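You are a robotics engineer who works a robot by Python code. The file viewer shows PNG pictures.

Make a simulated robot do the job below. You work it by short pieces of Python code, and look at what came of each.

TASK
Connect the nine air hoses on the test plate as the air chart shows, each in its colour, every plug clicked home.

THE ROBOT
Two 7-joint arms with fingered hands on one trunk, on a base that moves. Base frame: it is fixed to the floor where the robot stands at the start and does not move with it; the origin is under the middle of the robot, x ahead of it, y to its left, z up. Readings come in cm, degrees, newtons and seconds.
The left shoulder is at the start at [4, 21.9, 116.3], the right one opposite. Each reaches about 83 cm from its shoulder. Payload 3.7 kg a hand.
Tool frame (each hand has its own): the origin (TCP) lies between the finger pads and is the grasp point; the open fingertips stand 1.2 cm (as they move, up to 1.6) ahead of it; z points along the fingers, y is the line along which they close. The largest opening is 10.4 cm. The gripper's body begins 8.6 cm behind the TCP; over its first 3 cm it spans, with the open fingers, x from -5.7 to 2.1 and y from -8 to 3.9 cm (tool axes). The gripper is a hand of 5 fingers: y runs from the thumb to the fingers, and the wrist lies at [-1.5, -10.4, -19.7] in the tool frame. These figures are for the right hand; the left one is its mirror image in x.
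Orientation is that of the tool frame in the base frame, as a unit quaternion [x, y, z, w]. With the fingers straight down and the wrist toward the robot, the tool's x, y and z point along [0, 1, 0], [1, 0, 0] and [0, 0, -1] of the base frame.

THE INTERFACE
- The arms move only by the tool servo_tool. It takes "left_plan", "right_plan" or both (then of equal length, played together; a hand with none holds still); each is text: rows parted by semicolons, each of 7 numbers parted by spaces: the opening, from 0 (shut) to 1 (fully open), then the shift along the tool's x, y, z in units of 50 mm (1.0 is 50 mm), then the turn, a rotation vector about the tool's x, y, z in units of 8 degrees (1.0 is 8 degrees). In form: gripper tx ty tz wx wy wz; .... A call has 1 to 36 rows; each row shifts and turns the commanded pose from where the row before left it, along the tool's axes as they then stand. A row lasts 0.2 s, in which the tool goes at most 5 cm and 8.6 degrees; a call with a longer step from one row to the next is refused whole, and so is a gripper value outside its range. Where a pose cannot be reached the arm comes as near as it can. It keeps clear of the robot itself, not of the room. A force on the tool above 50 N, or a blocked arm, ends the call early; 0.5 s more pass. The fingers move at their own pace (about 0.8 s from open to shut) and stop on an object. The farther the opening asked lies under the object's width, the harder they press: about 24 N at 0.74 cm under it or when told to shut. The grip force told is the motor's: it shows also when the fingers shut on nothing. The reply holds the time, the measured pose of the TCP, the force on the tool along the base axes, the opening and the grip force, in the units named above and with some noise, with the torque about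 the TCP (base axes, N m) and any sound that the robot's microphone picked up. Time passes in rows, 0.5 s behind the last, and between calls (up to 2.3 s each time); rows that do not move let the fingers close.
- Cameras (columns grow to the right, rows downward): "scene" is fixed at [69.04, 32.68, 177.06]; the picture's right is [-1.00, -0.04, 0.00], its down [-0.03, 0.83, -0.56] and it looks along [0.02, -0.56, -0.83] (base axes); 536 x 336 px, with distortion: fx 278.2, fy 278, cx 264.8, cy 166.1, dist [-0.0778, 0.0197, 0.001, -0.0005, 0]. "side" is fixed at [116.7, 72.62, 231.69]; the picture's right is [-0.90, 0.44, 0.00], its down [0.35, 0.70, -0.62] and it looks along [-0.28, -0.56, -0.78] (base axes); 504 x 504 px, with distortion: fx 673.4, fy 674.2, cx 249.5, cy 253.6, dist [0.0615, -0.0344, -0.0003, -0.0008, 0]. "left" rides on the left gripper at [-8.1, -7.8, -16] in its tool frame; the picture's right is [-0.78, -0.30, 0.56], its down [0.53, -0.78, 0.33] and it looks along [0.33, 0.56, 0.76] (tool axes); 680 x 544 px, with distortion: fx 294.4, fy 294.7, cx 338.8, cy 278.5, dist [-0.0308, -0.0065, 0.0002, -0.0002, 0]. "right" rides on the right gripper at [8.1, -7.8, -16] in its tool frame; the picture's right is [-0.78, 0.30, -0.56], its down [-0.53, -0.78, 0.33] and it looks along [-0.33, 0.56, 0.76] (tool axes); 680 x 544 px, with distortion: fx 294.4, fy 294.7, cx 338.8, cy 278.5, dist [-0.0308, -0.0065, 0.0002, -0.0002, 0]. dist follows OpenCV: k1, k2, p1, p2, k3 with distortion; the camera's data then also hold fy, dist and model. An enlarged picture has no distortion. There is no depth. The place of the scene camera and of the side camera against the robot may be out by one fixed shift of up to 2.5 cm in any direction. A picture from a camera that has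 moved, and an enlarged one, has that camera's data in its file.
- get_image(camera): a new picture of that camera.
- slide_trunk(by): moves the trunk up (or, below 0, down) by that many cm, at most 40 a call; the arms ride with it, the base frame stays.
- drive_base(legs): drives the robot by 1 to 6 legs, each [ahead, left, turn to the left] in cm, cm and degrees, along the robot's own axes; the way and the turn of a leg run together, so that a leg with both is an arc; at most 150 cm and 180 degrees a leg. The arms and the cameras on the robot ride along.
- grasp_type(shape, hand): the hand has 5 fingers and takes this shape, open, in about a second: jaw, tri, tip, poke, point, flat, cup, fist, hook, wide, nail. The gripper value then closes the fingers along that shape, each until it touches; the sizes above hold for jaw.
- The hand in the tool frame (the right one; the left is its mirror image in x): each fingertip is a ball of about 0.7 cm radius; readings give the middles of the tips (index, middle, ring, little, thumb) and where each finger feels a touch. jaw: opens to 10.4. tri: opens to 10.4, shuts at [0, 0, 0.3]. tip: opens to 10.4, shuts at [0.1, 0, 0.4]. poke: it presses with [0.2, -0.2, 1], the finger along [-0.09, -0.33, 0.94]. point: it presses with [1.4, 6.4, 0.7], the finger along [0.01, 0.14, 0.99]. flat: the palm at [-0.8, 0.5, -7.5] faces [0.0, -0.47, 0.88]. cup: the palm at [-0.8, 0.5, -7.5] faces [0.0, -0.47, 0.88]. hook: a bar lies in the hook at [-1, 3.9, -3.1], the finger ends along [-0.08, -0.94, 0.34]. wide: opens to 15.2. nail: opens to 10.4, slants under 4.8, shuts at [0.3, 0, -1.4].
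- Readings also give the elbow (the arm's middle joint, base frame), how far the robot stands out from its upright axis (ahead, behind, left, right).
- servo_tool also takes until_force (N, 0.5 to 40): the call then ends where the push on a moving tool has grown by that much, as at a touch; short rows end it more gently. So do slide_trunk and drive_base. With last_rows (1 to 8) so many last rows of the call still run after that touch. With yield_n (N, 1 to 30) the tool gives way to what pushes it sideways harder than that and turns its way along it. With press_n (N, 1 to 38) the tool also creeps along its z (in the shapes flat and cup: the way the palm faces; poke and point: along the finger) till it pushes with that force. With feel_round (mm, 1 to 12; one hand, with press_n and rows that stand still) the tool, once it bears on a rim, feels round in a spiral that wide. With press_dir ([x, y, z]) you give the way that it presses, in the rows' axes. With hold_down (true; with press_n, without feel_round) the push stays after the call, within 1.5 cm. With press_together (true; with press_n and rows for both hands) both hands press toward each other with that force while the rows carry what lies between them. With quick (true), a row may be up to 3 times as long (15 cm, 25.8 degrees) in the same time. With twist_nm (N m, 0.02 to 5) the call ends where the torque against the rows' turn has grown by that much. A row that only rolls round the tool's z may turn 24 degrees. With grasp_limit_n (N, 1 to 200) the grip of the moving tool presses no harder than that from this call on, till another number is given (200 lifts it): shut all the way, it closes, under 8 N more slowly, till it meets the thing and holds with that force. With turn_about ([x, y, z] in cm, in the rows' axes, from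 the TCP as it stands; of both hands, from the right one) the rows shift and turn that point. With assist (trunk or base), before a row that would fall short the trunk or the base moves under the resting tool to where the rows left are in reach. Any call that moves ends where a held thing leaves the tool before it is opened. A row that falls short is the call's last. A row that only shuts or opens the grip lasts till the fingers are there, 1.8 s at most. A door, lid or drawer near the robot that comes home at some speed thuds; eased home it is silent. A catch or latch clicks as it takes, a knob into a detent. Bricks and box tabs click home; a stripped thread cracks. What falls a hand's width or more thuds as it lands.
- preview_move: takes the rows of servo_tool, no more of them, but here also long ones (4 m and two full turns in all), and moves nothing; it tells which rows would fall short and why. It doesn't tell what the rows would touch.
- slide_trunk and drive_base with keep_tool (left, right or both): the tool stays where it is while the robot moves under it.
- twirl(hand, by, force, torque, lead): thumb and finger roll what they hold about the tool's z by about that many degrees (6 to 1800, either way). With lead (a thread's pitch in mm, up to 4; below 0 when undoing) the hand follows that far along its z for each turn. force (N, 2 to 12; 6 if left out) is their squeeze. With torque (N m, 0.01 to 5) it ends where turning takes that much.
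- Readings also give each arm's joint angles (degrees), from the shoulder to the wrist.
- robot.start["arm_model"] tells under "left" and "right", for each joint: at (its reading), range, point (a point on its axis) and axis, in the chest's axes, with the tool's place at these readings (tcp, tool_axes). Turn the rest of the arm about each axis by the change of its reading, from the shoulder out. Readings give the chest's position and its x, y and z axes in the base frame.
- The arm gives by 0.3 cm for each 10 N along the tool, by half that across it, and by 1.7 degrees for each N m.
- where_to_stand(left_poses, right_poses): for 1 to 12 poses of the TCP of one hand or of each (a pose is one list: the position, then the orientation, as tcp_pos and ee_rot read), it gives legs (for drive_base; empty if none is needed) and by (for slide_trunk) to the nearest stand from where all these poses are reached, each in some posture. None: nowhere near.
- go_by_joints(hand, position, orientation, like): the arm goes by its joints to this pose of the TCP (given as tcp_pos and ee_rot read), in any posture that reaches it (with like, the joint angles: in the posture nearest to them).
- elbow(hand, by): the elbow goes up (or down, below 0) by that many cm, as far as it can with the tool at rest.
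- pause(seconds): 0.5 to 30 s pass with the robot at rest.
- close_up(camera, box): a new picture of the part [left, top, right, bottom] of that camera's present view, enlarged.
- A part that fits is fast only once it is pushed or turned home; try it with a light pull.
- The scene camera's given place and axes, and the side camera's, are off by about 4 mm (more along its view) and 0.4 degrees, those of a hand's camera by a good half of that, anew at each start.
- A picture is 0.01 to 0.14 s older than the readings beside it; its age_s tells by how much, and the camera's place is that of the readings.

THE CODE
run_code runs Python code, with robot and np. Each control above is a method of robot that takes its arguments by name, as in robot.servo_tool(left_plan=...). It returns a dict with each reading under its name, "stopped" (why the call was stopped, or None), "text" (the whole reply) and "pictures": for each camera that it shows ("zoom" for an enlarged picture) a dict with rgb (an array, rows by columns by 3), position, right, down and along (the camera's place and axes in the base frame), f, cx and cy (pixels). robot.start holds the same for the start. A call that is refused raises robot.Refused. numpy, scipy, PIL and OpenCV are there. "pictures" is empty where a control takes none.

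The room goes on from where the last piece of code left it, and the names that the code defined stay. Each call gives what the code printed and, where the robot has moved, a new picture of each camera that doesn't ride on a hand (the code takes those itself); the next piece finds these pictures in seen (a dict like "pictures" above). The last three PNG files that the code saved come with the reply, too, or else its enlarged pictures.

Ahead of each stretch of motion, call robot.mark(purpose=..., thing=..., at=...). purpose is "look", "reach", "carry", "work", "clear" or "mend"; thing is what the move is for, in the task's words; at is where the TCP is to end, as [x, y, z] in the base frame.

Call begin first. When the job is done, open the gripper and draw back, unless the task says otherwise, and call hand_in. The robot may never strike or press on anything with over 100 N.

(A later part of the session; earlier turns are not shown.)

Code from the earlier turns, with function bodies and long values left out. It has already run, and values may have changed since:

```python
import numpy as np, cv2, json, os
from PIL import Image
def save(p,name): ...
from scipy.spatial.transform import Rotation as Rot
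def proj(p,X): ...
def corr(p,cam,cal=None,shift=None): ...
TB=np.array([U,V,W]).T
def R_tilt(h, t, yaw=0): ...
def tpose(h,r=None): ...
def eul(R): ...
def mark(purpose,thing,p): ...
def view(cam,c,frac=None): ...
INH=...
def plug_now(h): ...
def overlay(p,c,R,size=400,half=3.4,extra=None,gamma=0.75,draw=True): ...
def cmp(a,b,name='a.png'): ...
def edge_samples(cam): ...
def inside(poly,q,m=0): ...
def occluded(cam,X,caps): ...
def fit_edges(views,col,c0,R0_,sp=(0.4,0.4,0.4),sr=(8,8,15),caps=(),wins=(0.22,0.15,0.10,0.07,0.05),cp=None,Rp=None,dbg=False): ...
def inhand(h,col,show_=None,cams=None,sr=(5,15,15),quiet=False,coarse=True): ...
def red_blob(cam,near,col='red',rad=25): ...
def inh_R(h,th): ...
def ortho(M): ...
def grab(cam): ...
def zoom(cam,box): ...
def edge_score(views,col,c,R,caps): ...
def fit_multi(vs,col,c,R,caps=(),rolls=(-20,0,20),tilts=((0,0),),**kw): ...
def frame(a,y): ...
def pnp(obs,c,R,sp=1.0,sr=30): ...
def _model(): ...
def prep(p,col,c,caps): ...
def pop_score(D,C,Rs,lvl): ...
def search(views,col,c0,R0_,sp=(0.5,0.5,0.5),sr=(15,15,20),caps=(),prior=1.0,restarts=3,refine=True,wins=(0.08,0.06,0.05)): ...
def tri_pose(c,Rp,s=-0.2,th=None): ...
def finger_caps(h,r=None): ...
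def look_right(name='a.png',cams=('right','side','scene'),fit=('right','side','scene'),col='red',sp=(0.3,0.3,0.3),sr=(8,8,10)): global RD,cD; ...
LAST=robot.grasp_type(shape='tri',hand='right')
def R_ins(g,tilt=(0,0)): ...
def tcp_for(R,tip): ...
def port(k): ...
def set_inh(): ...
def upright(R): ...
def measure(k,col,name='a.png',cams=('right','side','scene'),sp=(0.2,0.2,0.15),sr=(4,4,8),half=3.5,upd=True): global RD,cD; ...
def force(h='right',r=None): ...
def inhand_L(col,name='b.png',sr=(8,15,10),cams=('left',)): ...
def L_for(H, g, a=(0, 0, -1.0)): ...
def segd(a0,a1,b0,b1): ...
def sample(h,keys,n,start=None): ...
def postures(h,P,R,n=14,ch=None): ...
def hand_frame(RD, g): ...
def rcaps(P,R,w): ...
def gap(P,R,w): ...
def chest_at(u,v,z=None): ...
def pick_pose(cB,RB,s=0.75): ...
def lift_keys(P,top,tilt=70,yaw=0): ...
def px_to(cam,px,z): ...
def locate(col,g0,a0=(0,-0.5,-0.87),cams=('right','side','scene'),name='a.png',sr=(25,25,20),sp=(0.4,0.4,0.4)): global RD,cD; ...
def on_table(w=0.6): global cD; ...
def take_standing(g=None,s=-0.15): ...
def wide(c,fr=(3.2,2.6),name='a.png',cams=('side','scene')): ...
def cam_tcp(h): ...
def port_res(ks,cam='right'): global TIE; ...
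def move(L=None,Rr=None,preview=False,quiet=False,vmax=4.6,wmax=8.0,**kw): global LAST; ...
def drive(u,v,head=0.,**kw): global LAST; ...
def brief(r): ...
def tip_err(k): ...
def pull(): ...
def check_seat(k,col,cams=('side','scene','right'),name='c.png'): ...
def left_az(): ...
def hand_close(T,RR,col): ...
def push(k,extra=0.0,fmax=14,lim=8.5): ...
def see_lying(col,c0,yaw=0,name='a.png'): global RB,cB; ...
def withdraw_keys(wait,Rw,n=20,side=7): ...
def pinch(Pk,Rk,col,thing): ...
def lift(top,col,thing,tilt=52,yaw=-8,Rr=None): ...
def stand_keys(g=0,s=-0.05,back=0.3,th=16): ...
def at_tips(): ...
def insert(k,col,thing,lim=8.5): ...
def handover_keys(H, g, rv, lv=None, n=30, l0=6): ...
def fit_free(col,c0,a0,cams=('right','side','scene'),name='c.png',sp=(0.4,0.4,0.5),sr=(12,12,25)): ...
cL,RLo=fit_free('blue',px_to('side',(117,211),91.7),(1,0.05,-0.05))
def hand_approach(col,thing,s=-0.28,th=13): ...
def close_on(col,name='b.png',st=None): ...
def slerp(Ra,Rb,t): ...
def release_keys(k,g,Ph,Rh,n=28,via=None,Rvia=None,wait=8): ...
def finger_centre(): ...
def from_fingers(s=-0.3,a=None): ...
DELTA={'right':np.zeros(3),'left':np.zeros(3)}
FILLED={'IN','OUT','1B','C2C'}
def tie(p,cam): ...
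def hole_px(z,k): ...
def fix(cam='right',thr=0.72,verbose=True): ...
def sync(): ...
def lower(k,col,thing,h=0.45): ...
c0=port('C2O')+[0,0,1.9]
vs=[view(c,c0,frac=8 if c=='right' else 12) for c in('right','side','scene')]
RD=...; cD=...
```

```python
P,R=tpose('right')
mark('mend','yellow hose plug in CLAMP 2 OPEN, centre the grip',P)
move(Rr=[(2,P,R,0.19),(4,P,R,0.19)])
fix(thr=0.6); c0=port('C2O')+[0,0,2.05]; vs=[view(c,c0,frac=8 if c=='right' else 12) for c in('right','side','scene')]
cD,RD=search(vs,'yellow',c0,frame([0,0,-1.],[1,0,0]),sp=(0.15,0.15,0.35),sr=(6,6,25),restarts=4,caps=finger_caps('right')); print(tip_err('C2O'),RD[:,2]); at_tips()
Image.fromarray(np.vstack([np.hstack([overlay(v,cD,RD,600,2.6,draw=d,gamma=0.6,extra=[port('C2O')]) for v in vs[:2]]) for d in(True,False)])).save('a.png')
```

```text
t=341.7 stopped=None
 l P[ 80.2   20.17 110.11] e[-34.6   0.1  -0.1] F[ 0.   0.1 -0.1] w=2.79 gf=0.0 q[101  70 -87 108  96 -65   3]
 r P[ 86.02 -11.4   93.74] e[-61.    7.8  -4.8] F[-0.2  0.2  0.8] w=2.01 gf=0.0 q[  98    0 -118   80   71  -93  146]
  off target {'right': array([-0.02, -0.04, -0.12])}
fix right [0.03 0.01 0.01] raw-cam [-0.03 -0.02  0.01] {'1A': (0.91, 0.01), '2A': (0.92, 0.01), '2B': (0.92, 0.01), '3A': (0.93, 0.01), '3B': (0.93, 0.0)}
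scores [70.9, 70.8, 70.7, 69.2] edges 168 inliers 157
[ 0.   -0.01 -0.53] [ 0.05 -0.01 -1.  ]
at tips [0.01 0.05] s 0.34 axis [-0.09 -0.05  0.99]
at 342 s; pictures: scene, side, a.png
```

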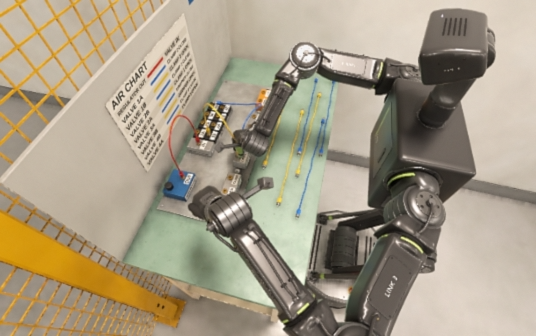

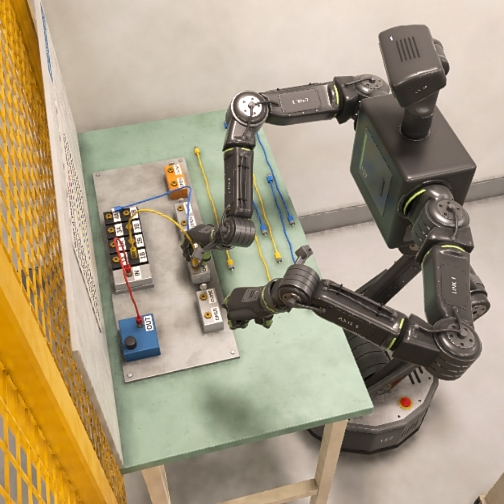

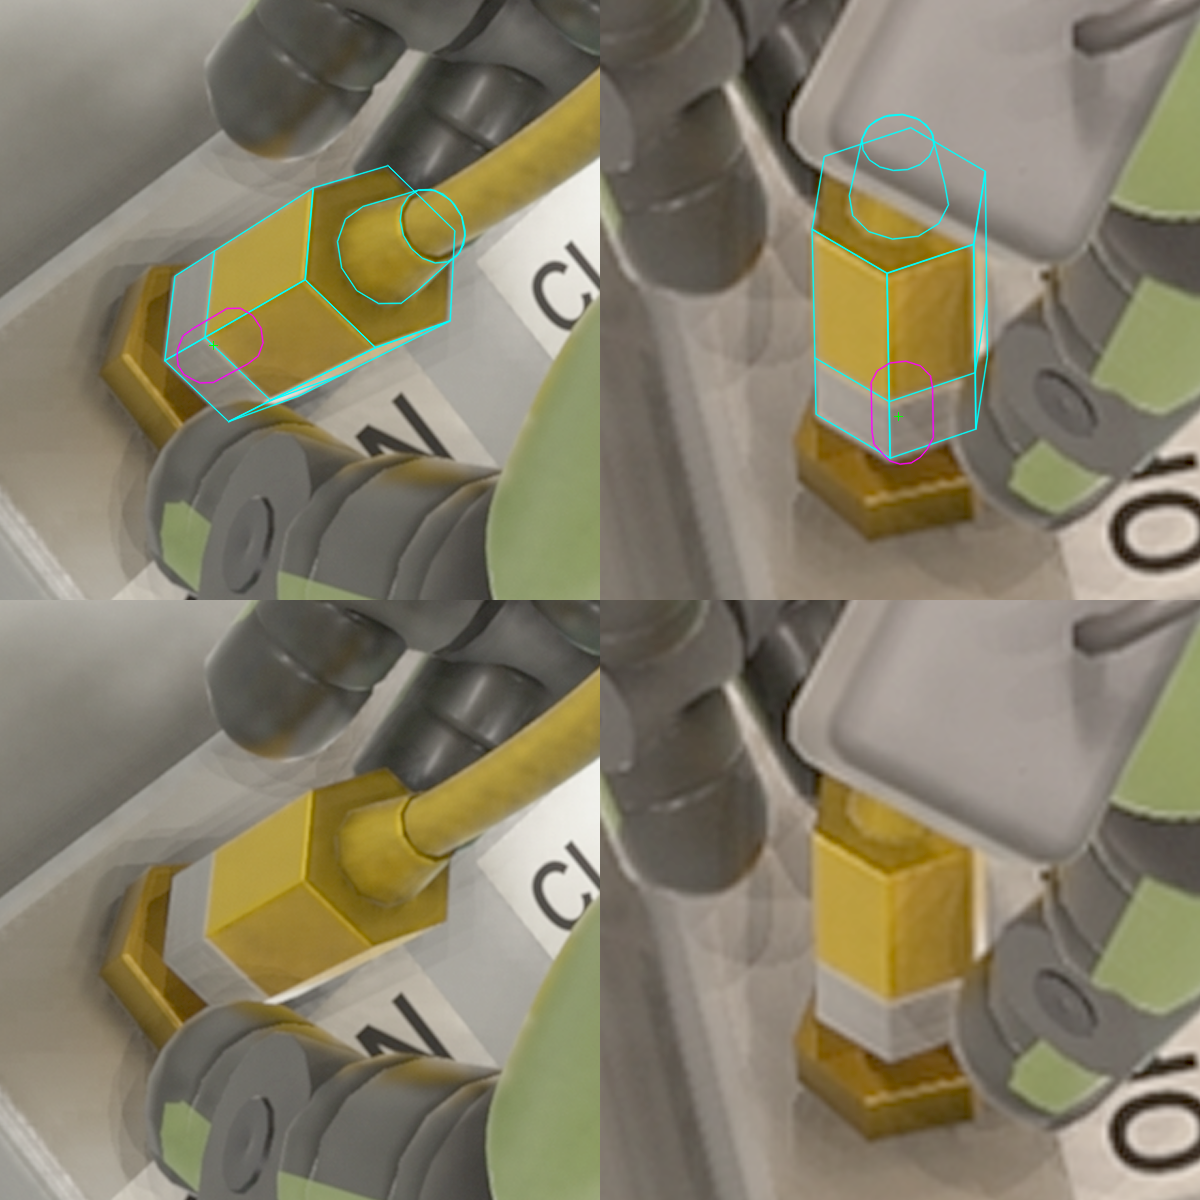

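```python
P,R=tpose('right'); Rp=frame([0.01,0,-1.],R[:,1]); c=port('C2O')+[-0.03,0,2.66-0.53]
T,RR=tri_pose(c,Rp,s=-0.5,th=9); print(T,eul(RR))
move(Rr=[(4,T,RR,0.19),(5,T,RR,0.19)],quiet=True); fix(thr=0.6)
cD,RD=search([view(k,c0,frac=8 if k=='right' else 12) for k in('right','side')],'yellow',cD,RD,sp=(0.1,0.1,0.1),sr=(3,3,6),restarts=2,caps=finger_caps('right')); print(tip_err('C2O'),RD[:,2]); q,s=at_tips()
P,R=tpose('right'); d=0.8*R@np.array([q[0]-0.0,q[1]-0.1,0])
move(Rr=[(2,P+d,R,0.17),(3,P+d,R,0.06),(6,P+d,R,0.06)],grasp_limit_n=12)
print(np.array(LAST['right_fingertips'])[[0,1,4]].ravel())
set_inh(); fix(thr=0.6); measure('C2O','yellow',sp=(0.1,0.1,0.1),sr=(4,4,8),half=2.6);
```

```text
[ 86.13 -11.39  94.61] [-61.58   9.5   -0.28]
fix right [ 0.06  0.02 -0.01] raw-cam [ 0.08 -0.03  0.04] {'1A': (0.91, 0.0), '2A': (0.87, 0.02), '2B': (0.91, 0.01), '3A': (0.92, 0.01), '3B': (0.92, 0.01), '4B': (0.91, 0.02)}
scores [68.2, 67.9] edges 152 inliers 145
[ 0.   -0.01 -0.57] [ 0.06 -0.01 -1.  ]
at tips [-0.17 -0.03] s -0.54 axis [-0.12  0.02  0.99]
t=345.0 stopped=None
 l P[ 80.2   20.16 110.11] e[-34.7   0.1  -0.1] F[0. 0. 0.] w=2.79 gf=0.1 q[102  70 -87 108  96 -65   3]
 r P[ 85.96 -11.51  94.57] e[-61.7   9.7  -0.5] F[-0.3 -0.1 -0.1] w=1.22 gf=8.6 q[ 100    3 -117   84   72  -90  147]
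  | right_touch: [[0.6, 0.77, 0.32], [-0.5, 0.63, 0.6], -, -, [0.22, -0.48, 0.18]]
  off target {'right': array([-0.06, -0.13, -0.04])}
[ 0.91  1.19  0.26 -0.91  1.12  0.35  0.01 -1.08  0.16]
fix right [ 0.07  0.12 -0.06] raw-cam [-0.07 -0.04  0.02] {'1A': (0.9, 0.03), '2A': (0.85, 0.01), '2B': (0.91, 0.02), '3A': (0.93, 0.01), '3B': (0.92, 0.01), '4B': (0.91, 0.02)}
scores [56.2, 55.1] edges 156 inliers 128
axis [ 0.02  0.02 -1.  ] in hand [-0.03  0.19  0.8 ] [-0.14 -0.02  0.99] tip-port [ 0.01 -0.01 -0.57]
at 345 s; pictures: scene, side, a.png
```

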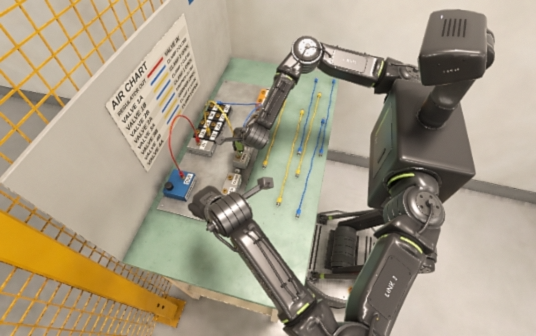

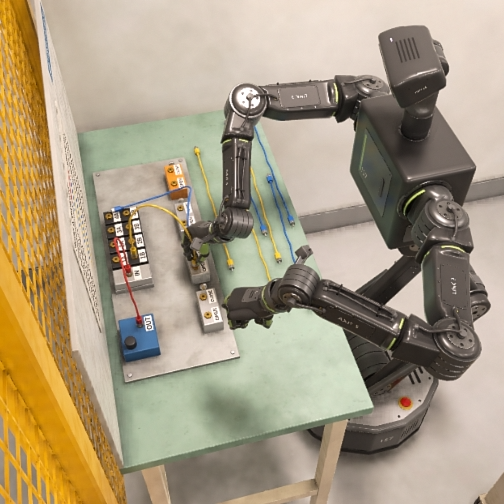

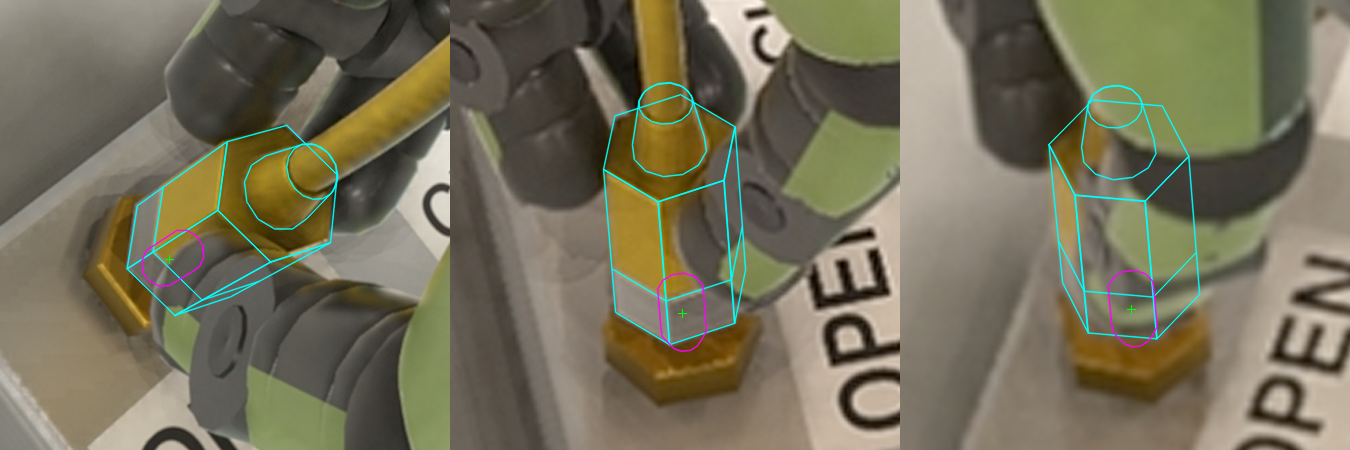

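```python
P,R=tpose('right'); mark('work','yellow hose plug into CLAMP 2 OPEN',P-[0,0,0.5])
r=move(Rr=[(7,P+[-0.08,0,-1.25],R,None)],until_force=14)
print(np.array(LAST['right_fingertips'])[[0,1,4]].ravel())
if 'snap' in r['text']: pull()
print(np.array(LAST['right_fingertips'])[[0,1,4]].ravel())
fix(thr=0.6); measure('C2O','yellow',sp=(0.1,0.1,0.3),sr=(4,4,8),half=2.6,upd=False);
```

```text
t=346.6 stopped=None
 l P[ 80.06  20.15 110.09] e[-34.7   0.2  -0.2] F[ 0.2 -0.2 -0.3] w=2.79 gf=0.0 q[101  70 -87 107  96 -65   3]
 r P[ 85.98 -11.41  93.9 ] e[-61.6  10.2  -0.8] F[-1.8  0.1 12.3] w=1.17 gf=12.4 q[  99    3 -117   83   72  -90  148]
  | right_touch: [[0.6, 0.89, 0.34], [-0.52, 0.68, 0.79], -, -, [0.07, -0.48, 0.15]]
  | heard: snap
  off target {'right': array([ 0.03, -0.01,  0.64])}
[ 0.86  1.11  0.28 -0.9   0.99  0.29 -0.02 -0.99  0.17]
pull [-0.23 -0.06 -0.29] moved [ 0.02 -0.05  0.94] w 1.19 []
[ 0.78  0.95  0.32 -0.88  0.89  0.35 -0.12 -0.8   0.14]
fix right [0.08 0.01 0.09] raw-cam [-0.02  0.02  0.01] {'1A': (0.91, 0.02), '2A': (0.84, 0.02), '2B': (0.93, 0.01), '3A': (0.94, 0.02), '3B': (0.93, 0.01), '4B': (0.91, 0.01)}
scores [72.1, 72.1] edges 177 inliers 164
axis [-0.06 -0.01 -1.  ] in hand [0.03 0.15 1.57] [-0.22 -0.03  0.97] tip-port [-0.01 -0.03 -0.9 ]
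at 350 s; pictures: scene, side, a.png
```

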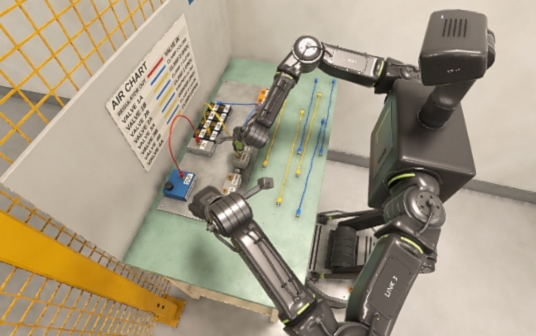

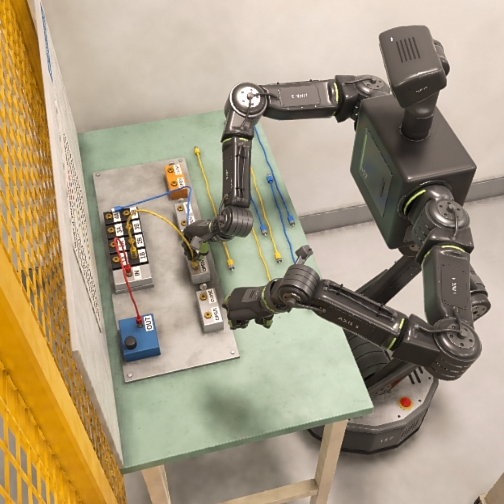

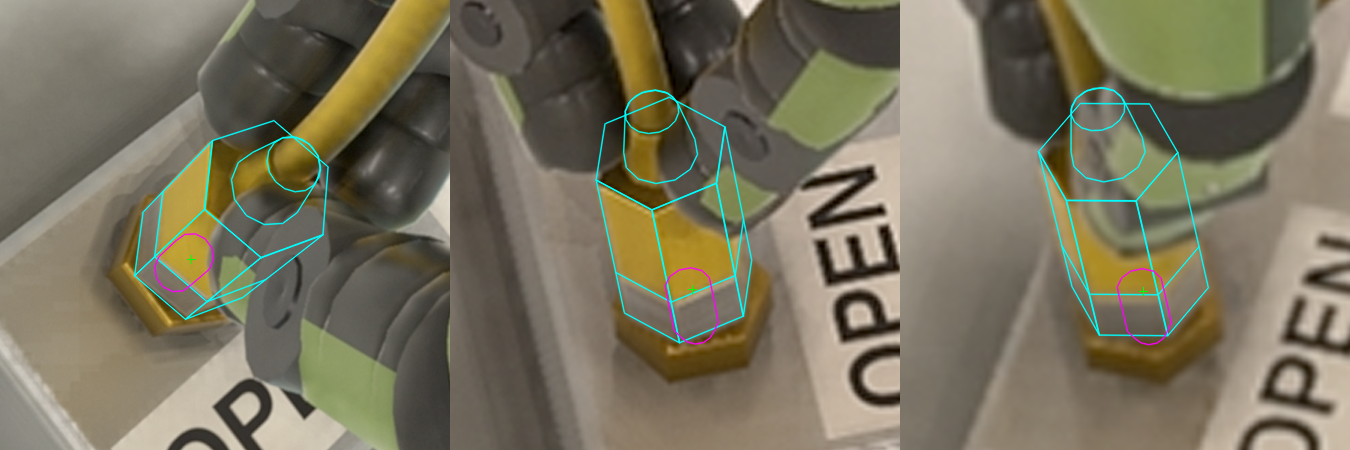

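```python
FILLED|={'C2O'}
cL,RLo=fit_free('blue',cL,RLo[:,2],cams=('side','scene','right'))
def pick_pose2(c,Rp,s,tilt,dyaw=0,zs=None):
    yaw=np.degrees(np.arctan2(-Rp[0,2],Rp[1,2]))+dyaw; R=R_tilt('left',tilt,yaw); q=c+s*Rp[:,2]
    return q+[0,0,0.12]-R@np.array([-0.25,0,-1.45]),R
for b in((33,-30),(34,-36),(34,-42),(36,-36)):
    for tilt,dy in((10,8),(20,8),(28,8)):
        Pk,Rk=pick_pose2(cL,RLo,0.45,tilt,dy)
        print(b,tilt,[(o[0],o[1],o[2]) for o in postures('left',Pk,Rk,4,chest_at(*b)) if o[1][5]<0][:1])
```

```text
scores [187.1, 187.1, 187.0] edges 330 inliers 270
[103.11 -36.25  91.62] [ 0.99  0.14 -0.01]
(33, -30) 10 []
(33, -30) 20 []
(33, -30) 28 []
(34, -36) 10 []
(34, -36) 20 [(11, array([ 75.,  -8., -57.,  13.,  79., -49., -73.]), array([ 68., -20., 114.]))]
(34, -36) 28 [(25, array([ 71.,   2., -67.,  37.,  71., -43., -57.]), array([ 68., -14., 111.]))]
(34, -42) 10 []
(34, -42) 20 [(28, array([ 71.,   5., -58.,  30.,  79., -53., -69.]), array([ 68., -19., 112.]))]
(34, -42) 28 [(34, array([ 68.,  11., -64.,  45.,  72., -46., -60.]), array([ 67., -15., 110.]))]
(36, -36) 10 []
(36, -36) 20 [(25, array([ 71.,   2., -65.,  37.,  76., -50., -57.]), array([ 70., -14., 111.]))]
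(36, -36) 28 [(30, array([ 69.,   7., -69.,  49.,  66., -44., -48.]), array([ 70., -12., 110.]))]
at 350 s; pictures: c.png
```

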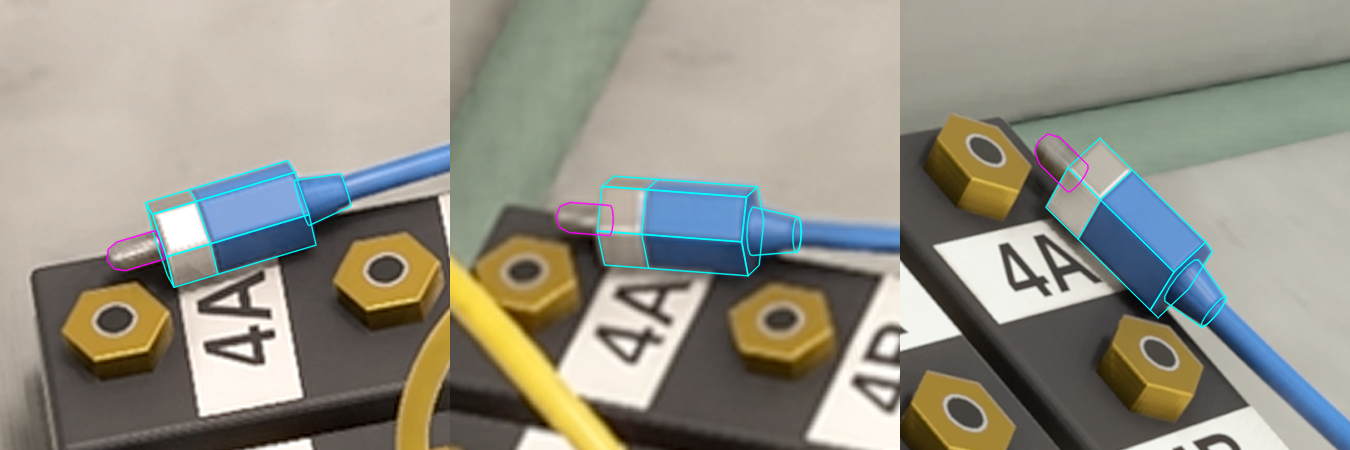

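```python
P,R=tpose('right')
KR=[(2,P,R,0.22),(3,P,R,0.22),(6,P+[-2.3,-0.5,2.0],R,None),(11,P+[-8,-1.5,6.5],R,None),(19,[72,-22,108],R_tilt('right',-12,-40),0.25)]
KL=[(19,[76,14,112],R_tilt('left',15,-62),0.25)]
if move(L=KL,Rr=KR,preview=True):
    mark('clear','yellow hose plug in CLAMP 2 OPEN',[72,-22,108])
    move(L=KL,Rr=KR)
    check_seat('C2O','yellow',name='a.png'); wide([92,-22,100.],fr=(4.5,3.6),name='e.png')
```

```text
19 rows: every row is in reach
t=354.6 stopped=None
 l P[ 76.06  13.98 111.89] e[-61.8  15.1  -0.1] F[ 0.5 -0.2 -0.8] w=2.79 gf=0.1 q[102  69 -83 120  96 -64 -14]
 r P[ 71.93 -22.06 107.62] e[-39.8  11.8   0.1] F[-1.  -0.6  0.4] w=2.57 gf=0.0 q[ 121   38 -108  136   74  -93  139]
  off target {'left': array([ 0.06, -0.02, -0.11]), 'right': array([-0.07, -0.06, -0.38])}
scores [134.3, 133.0] edges 263 inliers 194
C2O tip-port [-0.01 -0.1  -0.99]
at 355 s; pictures: scene, side, a.png, e.png
```

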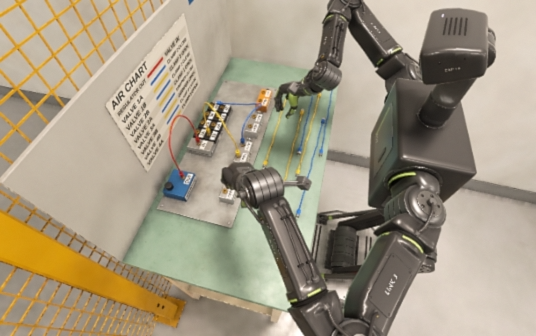

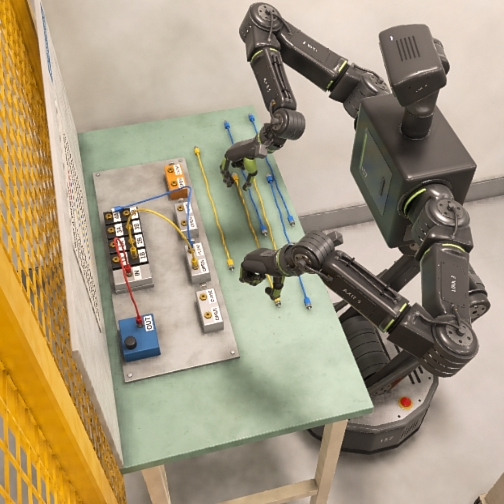

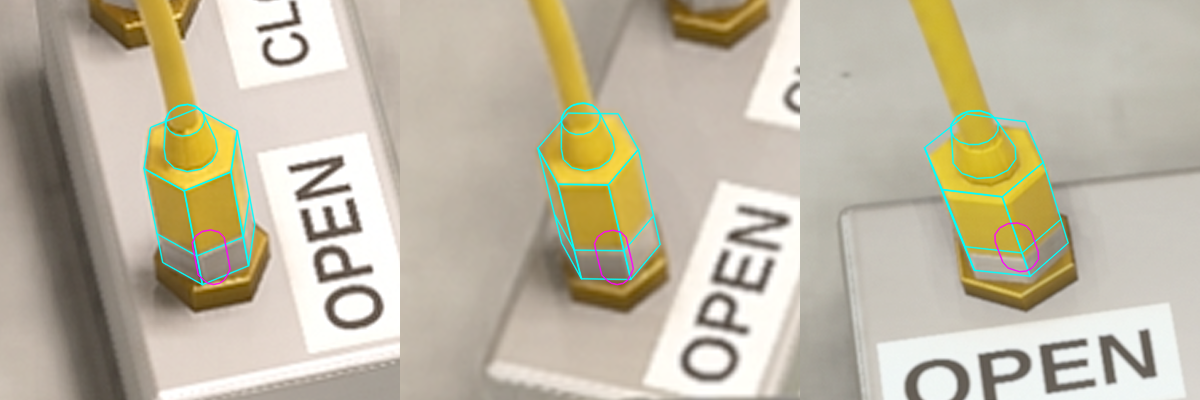

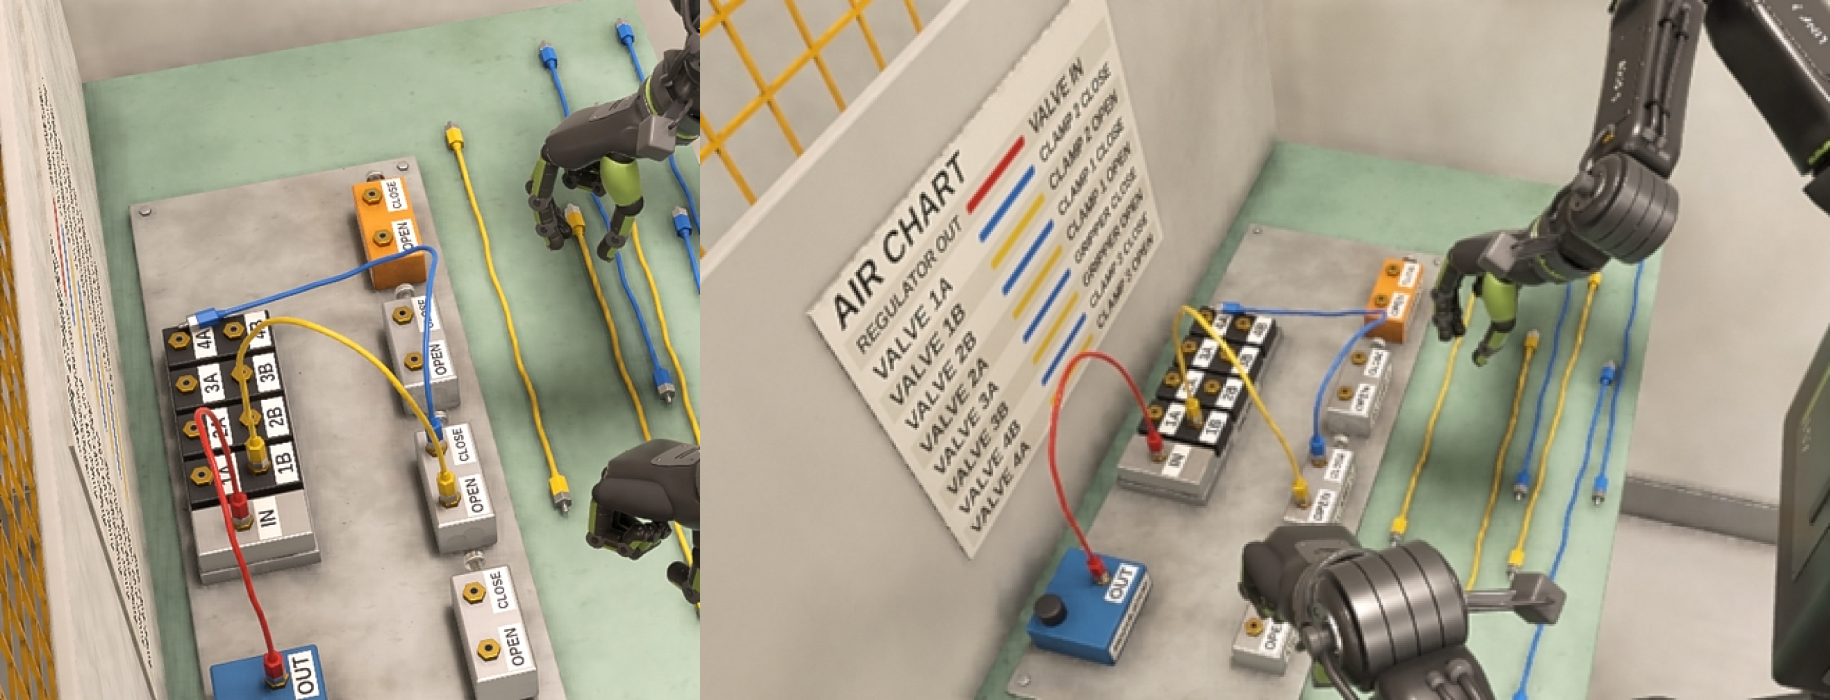

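```python
from scipy.spatial import cKDTree
from scipy.sparse import coo_matrix
from scipy.sparse.csgraph import dijkstra
def hose_views(c=(94,-22,100),cams=('side','scene','right')):
    vs=[]
    for cam in cams:
        z=view(cam,np.array(c,float),frac={'side':2.6,'scene':2.4}[cam]) if cam in('side','scene') else corr(grab(cam),cam)
        if z is not None: vs.append(z)
    return vs
def colmask(rgb,col):
    hsv=cv2.cvtColor(np.asarray(rgb).astype(np.uint8),cv2.COLOR_RGB2HSV); h,s,v=[hsv[...,i].astype(int) for i in range(3)]
    if col=='blue': return (h>98)&(h<120)&(s>100)&(v>50)
    if col=='yellow': return (h>18)&(h<31)&(s>130)&(v>90)
    return ((h<7)|(h>172))&(s>120)&(v>70)
def trace(vs,col,A,B,box=((72,111),(-60,18),(87,126)),st=0.5):
    G=np.stack(np.meshgrid(*[np.arange(a,b,st) for a,b in box],indexing='ij'),-1).reshape(-1,3); W=G@TB.T; D=[]
    for p in vs:
        dt=cv2.distanceTransform((~colmask(p['rgb'],col)).astype(np.uint8),cv2.DIST_L2,5); zz=(W-p['position'])@p['along']
        ok=zz>3; uv=np.full((len(G),2),-1.); uv[ok]=proj(p,W[ok]); H_,W_=dt.shape
        ok&=(uv[:,0]>=0)&(uv[:,0]<W_-1)&(uv[:,1]>=0)&(uv[:,1]<H_-1); d=np.full(len(G),1.0)
        d[ok]=np.minimum(dt[uv[ok,1].round().astype(int),uv[ok,0].round().astype(int)]*zz[ok]/p['f'],1.0); D.append(d)
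    D=np.sort(np.array(D),0); keep=D[1]<0.2; X=np.vstack([A,B,G[keep]]); cost=np.r_[0.3,0.3,0.3+D[:,keep].sum(0)]
    pr=cKDTree(X).query_pairs(3.2,output_type='ndarray'); L=np.linalg.norm(X[pr[:,0]]-X[pr[:,1]],axis=1)
    w=L*(cost[pr[:,0]]+cost[pr[:,1]])/2*(1+2*np.maximum(L-0.9,0))+1e-6
    d,pre=dijkstra(coo_matrix((w,(pr[:,0],pr[:,1])),shape=(len(X),)*2),directed=False,indices=0,return_predecessors=True)
    if not np.isfinite(d[1]): print(col,'no path'); return None
    i=1; path=[1]
    while i: i=pre[i]; path.append(i)
    Q=X[path[::-1]]; s=np.r_[0,np.cumsum(np.linalg.norm(np.diff(Q,axis=0),axis=1))]; t=np.linspace(0,s[-1],49)
    Q=np.array([np.interp(t,s,Q[:,j]) for j in range(3)]).T
    for _ in range(4): Q[1:-1]=0.5*Q[1:-1]+0.25*(Q[:-2]+Q[2:])
    print(col,'len %.1f'%np.linalg.norm(np.diff(Q,axis=0),axis=1).sum(),Q[::4].round(0).astype(int).tolist()); return Q
top=lambda k:port(k)+[0,0,3.3]
vs=hose_views()
HOSE={}
HOSE['y1']=trace(vs,'yellow',top('1B'),top('C2O')); HOSE['b1']=trace(vs,'blue',top('C2C'),cL-1.7*RLo[:,2]); HOSE['r']=trace(vs,'red',top('IN'),top('OUT'))
```

```text
yellow len 41.1 [[101, -19, 95], [101, -19, 98], [101, -19, 101], [100, -19, 105], [99, -18, 108], [96, -17, 109], [95, -15, 111], [93, -13, 110], [90, -11, 108], [89, -11, 105], [88, -11, 102], [87, -11, 98], [86, -11, 95]]
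blue no path
red no path
at 355 s; pictures: 1601_zoom.png, 1603_zoom.png
```

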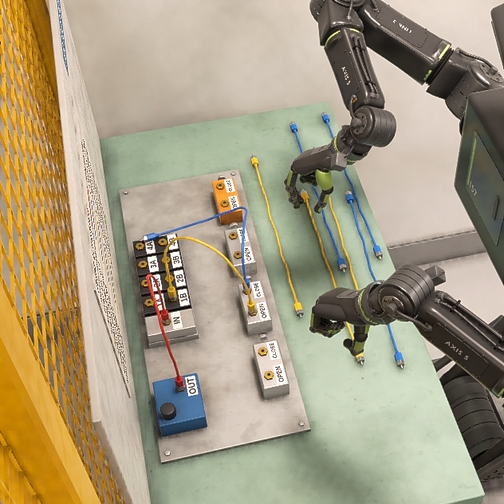

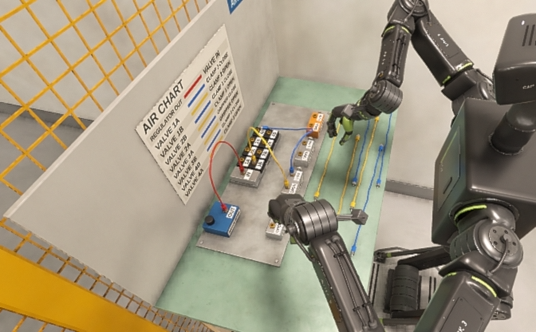

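```python
def hose_views(c=(94,-22,100),cams=('side','scene','right'),fr=(4.6,5.0)):
    vs=[]
    for cam in cams:
        z=view(cam,np.array(c,float),frac={'side':fr[0],'scene':fr[1]}[cam]) if cam in('side','scene') else corr(grab(cam),cam)
        if z is not None: vs.append(z)
    return vs
vs=hose_views()
HOSE['y1']=trace(vs,'yellow',top('1B'),top('C2O')); HOSE['b1']=trace(vs,'blue',top('C2C'),cL-1.7*RLo[:,2]); HOSE['r']=trace(vs,'red',top('IN'),top('OUT'))
Image.fromarray(np.hstack([cv2.resize((colmask(v['rgb'],'blue')[...,None]*[0,0,255]+colmask(v['rgb'],'yellow')[...,None]*[255,255,0]+colmask(v['rgb'],'red')[...,None]*[255,0,0]).astype(np.uint8),(600,500)) for v in vs])).save('a.png')
```

```text
yellow len 41.4 [[101, -19, 95], [101, -19, 98], [101, -19, 102], [100, -19, 106], [99, -18, 109], [97, -16, 111], [95, -14, 111], [92, -13, 110], [90, -11, 108], [89, -11, 105], [88, -11, 102], [87, -11, 98], [86, -11, 95]]
blue len 40.4 [[86, -17, 95], [86, -18, 98], [86, -21, 100], [85, -24, 101], [84, -27, 101], [83, -30, 100], [83, -33, 98], [86, -35, 97], [88, -35, 95], [91, -36, 94], [95, -36, 93], [98, -36, 92], [101, -36, 92]]
red len 40.6 [[103, -13, 95], [103, -13, 98], [103, -13, 102], [104, -12, 105], [104, -11, 108], [104, -9, 110], [104, -6, 111], [104, -3, 110], [104, 0, 108], [103, 2, 105], [103, 2, 102], [103, 2, 98], [103, 2, 95]]
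at 355 s; pictures: a.png
```

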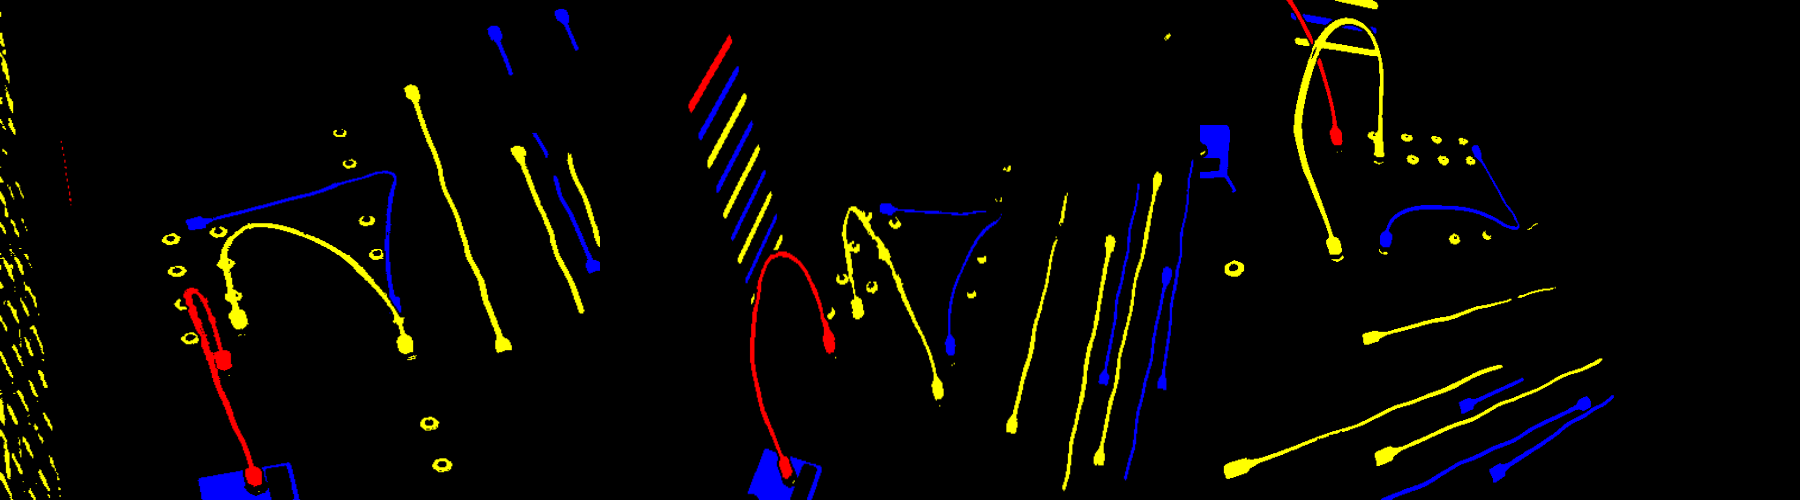

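```python
mark('mend','blue hose plug that came out of VALVE 1A',tpose('left')[0]+[2.5,-33,0])
drive(34.8,-41.5)
Pk,Rk=pick_pose2(cL,RLo,0.5,16,4); print(Pk,eul(Rk))
KL=[(9,[92,-36,106],Rk,0.22),(16,Pk+[0,0,2.2],Rk,0.22)]
move(L=KL+[(19,Pk-[0,0,0.5],Rk,None)],preview=True)
```

```text
base (array([ 34.57, -40.82,   0.  ]), -11.9) [25.59, -47.52, 121.21]
t=357.4 stopped=None
 l P[ 78.69 -18.95 112.  ] e[-61.7  15.1  -0.1] F[0.  0.4 0.1] w=2.79 gf=0.2 q[102  69 -83 120  96 -64 -14]
 r P[ 74.73 -54.97 107.64] e[-39.8  11.8   0.1] F[-0.  -0.3 -0.3] w=2.57 gf=0.1 q[ 121   38 -108  136   74  -93  139]
[104.23 -36.05  90.41] [-78.01  16.     0.  ]
19 rows: every row is in reach
at 357 s; pictures: scene, side
```

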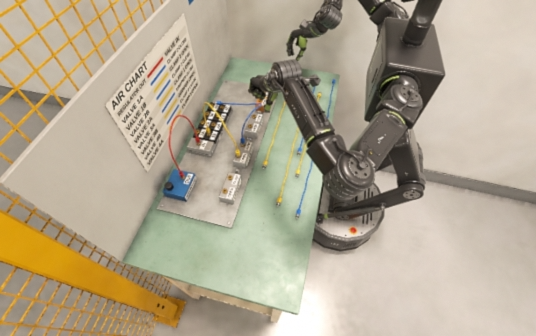

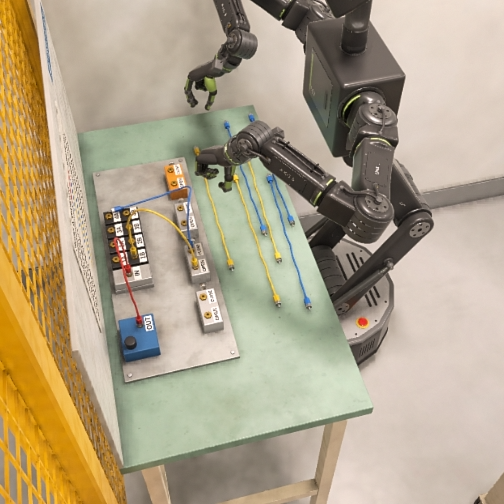

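```python
mark('mend','blue hose plug that came out of VALVE 1A',Pk)
move(L=KL)
fix('left',thr=0.6)
cL,RLo=fit_free('blue',cL,RLo[:,2],cams=('left','side','scene'),sp=(0.15,0.15,0.15),sr=(4,4,10)); save(grab('left'),'b.png'); print(LAST['left_elbow'],TB.T@np.array(LAST['left_elbow']))
P,R=tpose('left'); print([P+R@np.array(LAST['left_fingertips'][i]) for i in(0,4)])
```

```text
t=361.5 stopped=None
 l P[104.28 -35.89  92.55] e[-78.  16.   0.] F[-1.  -0.2  0.4] w=2.33 gf=0.1 q[ 78   6 -77  27 103 -55 -73]
 r P[ 74.71 -54.98 107.64] e[-39.8  11.9   0. ] F[-0.  -0.7 -0.3] w=2.57 gf=0.1 q[ 121   38 -108  136   74  -93  139]
  off target {'left': array([ 0.05,  0.16, -0.06])}
fix left [-0.08  0.22  0.12] raw-cam [ 0.    0.04 -0.04] {'3A': (0.83, 0.01), '3B': (0.83, 0.01), '4B': (0.85, 0.0), 'GO': (0.89, 0.02)}
scores [73.7, 73.6, 72.5] edges 229 inliers 178
[103.1  -36.2   91.65] [0.99 0.14 0.01]
[64.68, -32.06, 115.15] [ 69.98 -17.72 115.15]
[array([104.15, -37.62,  93.86]), array([103.22, -33.86,  94.03])]
at 362 s; pictures: scene, side, c.png, b.png
```

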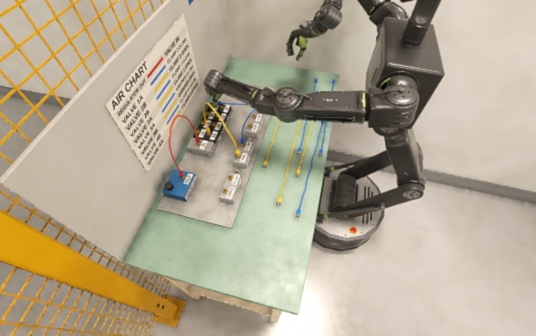

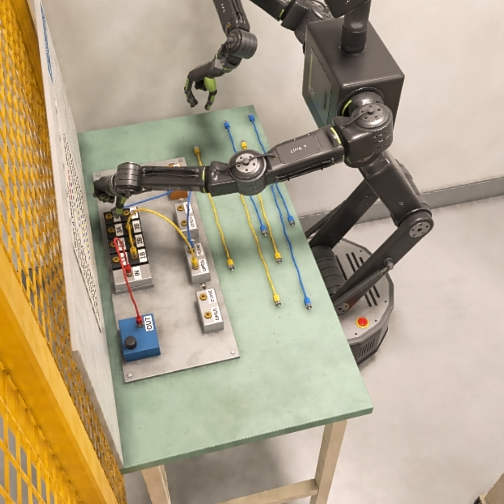

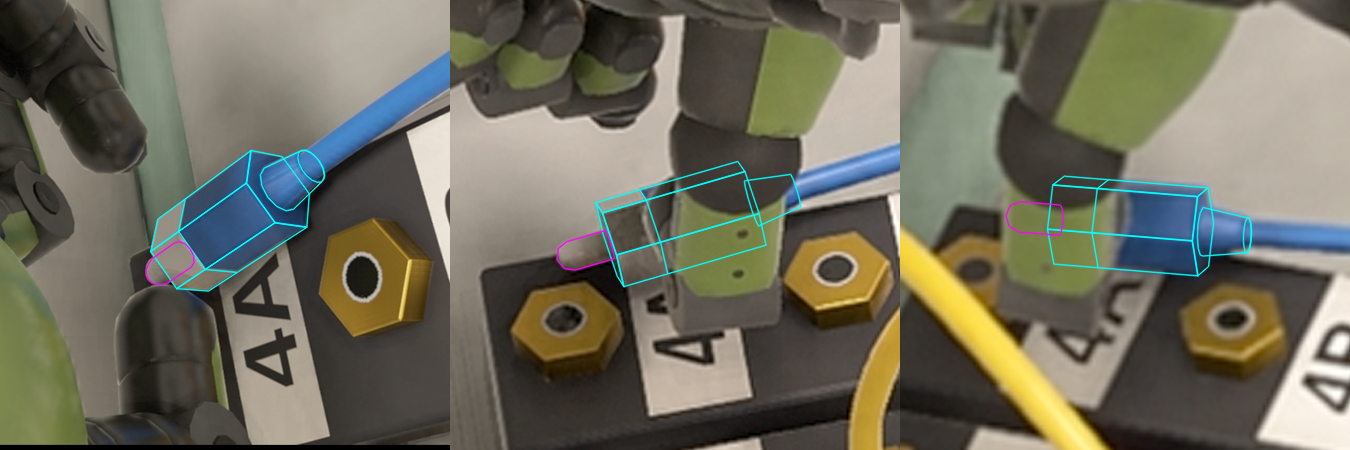

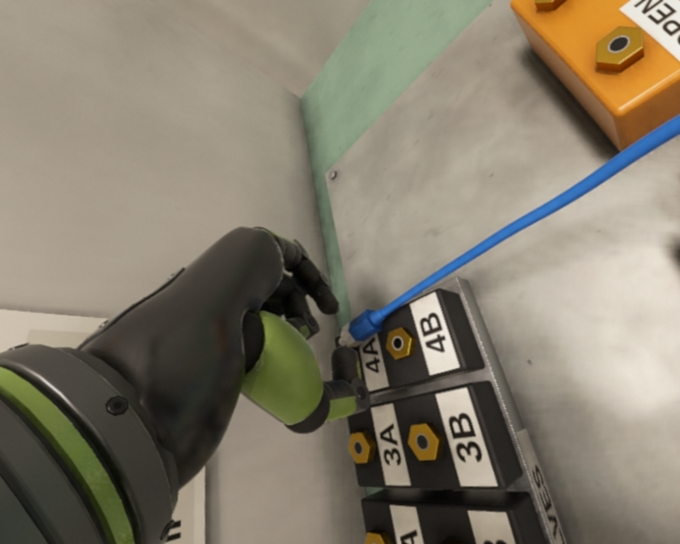

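```python
P,R=tpose('left')
move(L=[(2,P+[0.1,-0.3,-0.7],R,0.22),(6,P+[0.12,-0.33,-2.65],R,0.22)],until_force=3)
P,R=tpose('left'); print([P+R@np.array(LAST['left_fingertips'][i]) for i in(0,4)])
fix('left',thr=0.6); cL,RLo=fit_free('blue',cL,RLo[:,2],cams=('left','side','scene'),sp=(0.15,0.15,0.15),sr=(4,4,10))
P,R=tpose('left'); print(R.T@(cL-P),np.array(LAST['left_fingertips'])[[0,4]])
```

```text
t=363.4 stopped=stopped in row 6 (left hand): the force on the tool changed by as much as was asked; the commanded pose now lies on the row's line, as far along as the tool got
 l P[104.29 -36.26  90.41] e[-78.1  16.    0. ] F[-0.2  1.1  2.4] w=2.24 gf=0.0 q[ 77   1 -75  19 104 -54 -79]
 r P[ 74.69 -54.98 107.65] e[-39.8  11.9   0. ] F[ 0.3  1.  -0.2] w=2.57 gf=0.1 q[ 121   38 -108  136   74  -93  139]
  | left_touch: [-, -, -, -, [-0.84, -1.6, -0.8]]
  | stopped in row 6 (left hand): the force on the tool changed by as much as was asked; the commanded pose now lies on the row's line, as far along as the tool got
  off target {'left': array([-0.03, -0.26,  0.39])}
[array([104.24, -38.22,  91.6 ]), array([103.31, -34.45,  91.77])]
fix left [0.06 0.32 0.14] raw-cam [-0.04  0.03 -0.06] {'3A': (0.82, 0.02), '3B': (0.81, 0.01), '4A': (0.7, 0.03), '4B': (0.79, 0.01), 'GO': (0.89, 0.03)}
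scores [63.0, 62.9, 62.7] edges 218 inliers 189
[103.1  -36.21  91.67] [ 0.99  0.14 -0.01]
[-0.92 -0.   -1.43] [[-0.11  1.9  -1.27]
 [-0.19 -1.98 -1.47]]
at 363 s; pictures: scene, side, c.png
```

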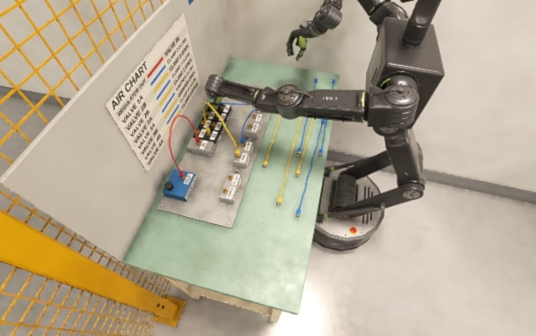

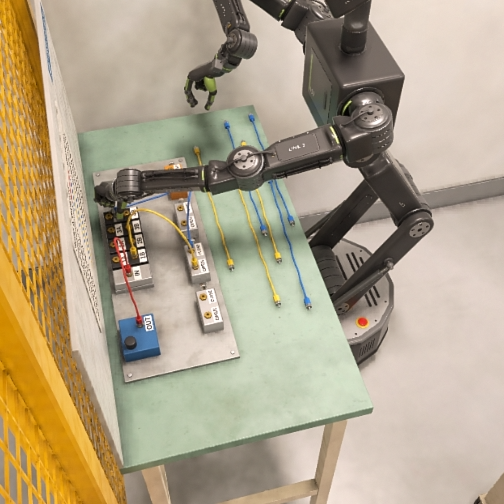

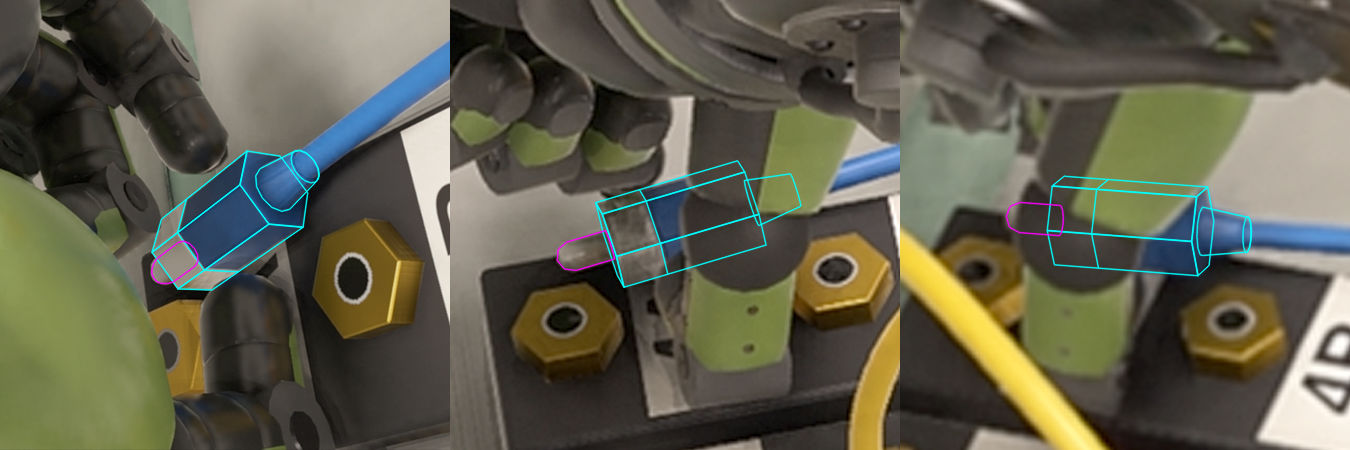

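```python
P,R=tpose('left')
move(L=[(1,P,R,0.0),(3,P,R,0.0)],grasp_limit_n=14,quiet=True); print(LAST['left_grip_width'],np.array(LAST['left_fingertips'])[[0,4]].ravel())
P,R=tpose('left'); INH['left']=(R.T@(cL-P),R.T@RLo); inhand_L('blue',name='a.png')
if LAST['left_grip_width']>0.6:
    move(L=[(3,P+[-0.5,-0.2,1.8],R,None),(9,P+[-5,-3,9],R_tilt('left',10,-72),None)],grasp_limit_n=30)
    inhand_L('blue',name='b.png',sr=(8,20,10)); print(np.array(LAST['left_fingertips'])[[0,4]].ravel()); wide([92,-30,100.],fr=(4.5,3.6),name='e.png')
```

```text
0.65 [-0.81  0.91 -1.26 -0.24 -1.4  -1.5 ]
scores [31.6, 31.5] edges 82 inliers 82
left in hand [-1.07 -0.14 -1.42] theta 74.1 swivel 14.9 axis [ 1.   -0.05  0.  ]
t=368.2 stopped=None
 l P[ 99.26 -39.37  99.43] e[-72.2   9.9  -0. ] F[-0.3 -0.1 -0.8] w=0.61 gf=10.3 q[ 85  14 -83  54  97 -56 -41]
 r P[ 74.71 -54.99 107.64] e[-39.8  11.8   0. ] F[-0.5  0.4  0.7] w=2.57 gf=0.1 q[ 121   38 -108  136   74  -93  139]
  | left_touch: [[-0.33, 0.43, -1.4], -, -, -, [-0.45, -1.06, -1.33]]
  off target {'left': array([-0.13, -0.07, -0.1 ])}
scores [32.1, 31.9] edges 88 inliers 88
left in hand [-0.94  0.08 -1.19] theta 78.3 swivel -2.3 axis [ 0.94  0.34 -0.03]
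[-0.44  0.9  -1.25 -0.39 -1.43 -1.49]
at 368 s; pictures: scene, side, a.png, b.png, e.png
```

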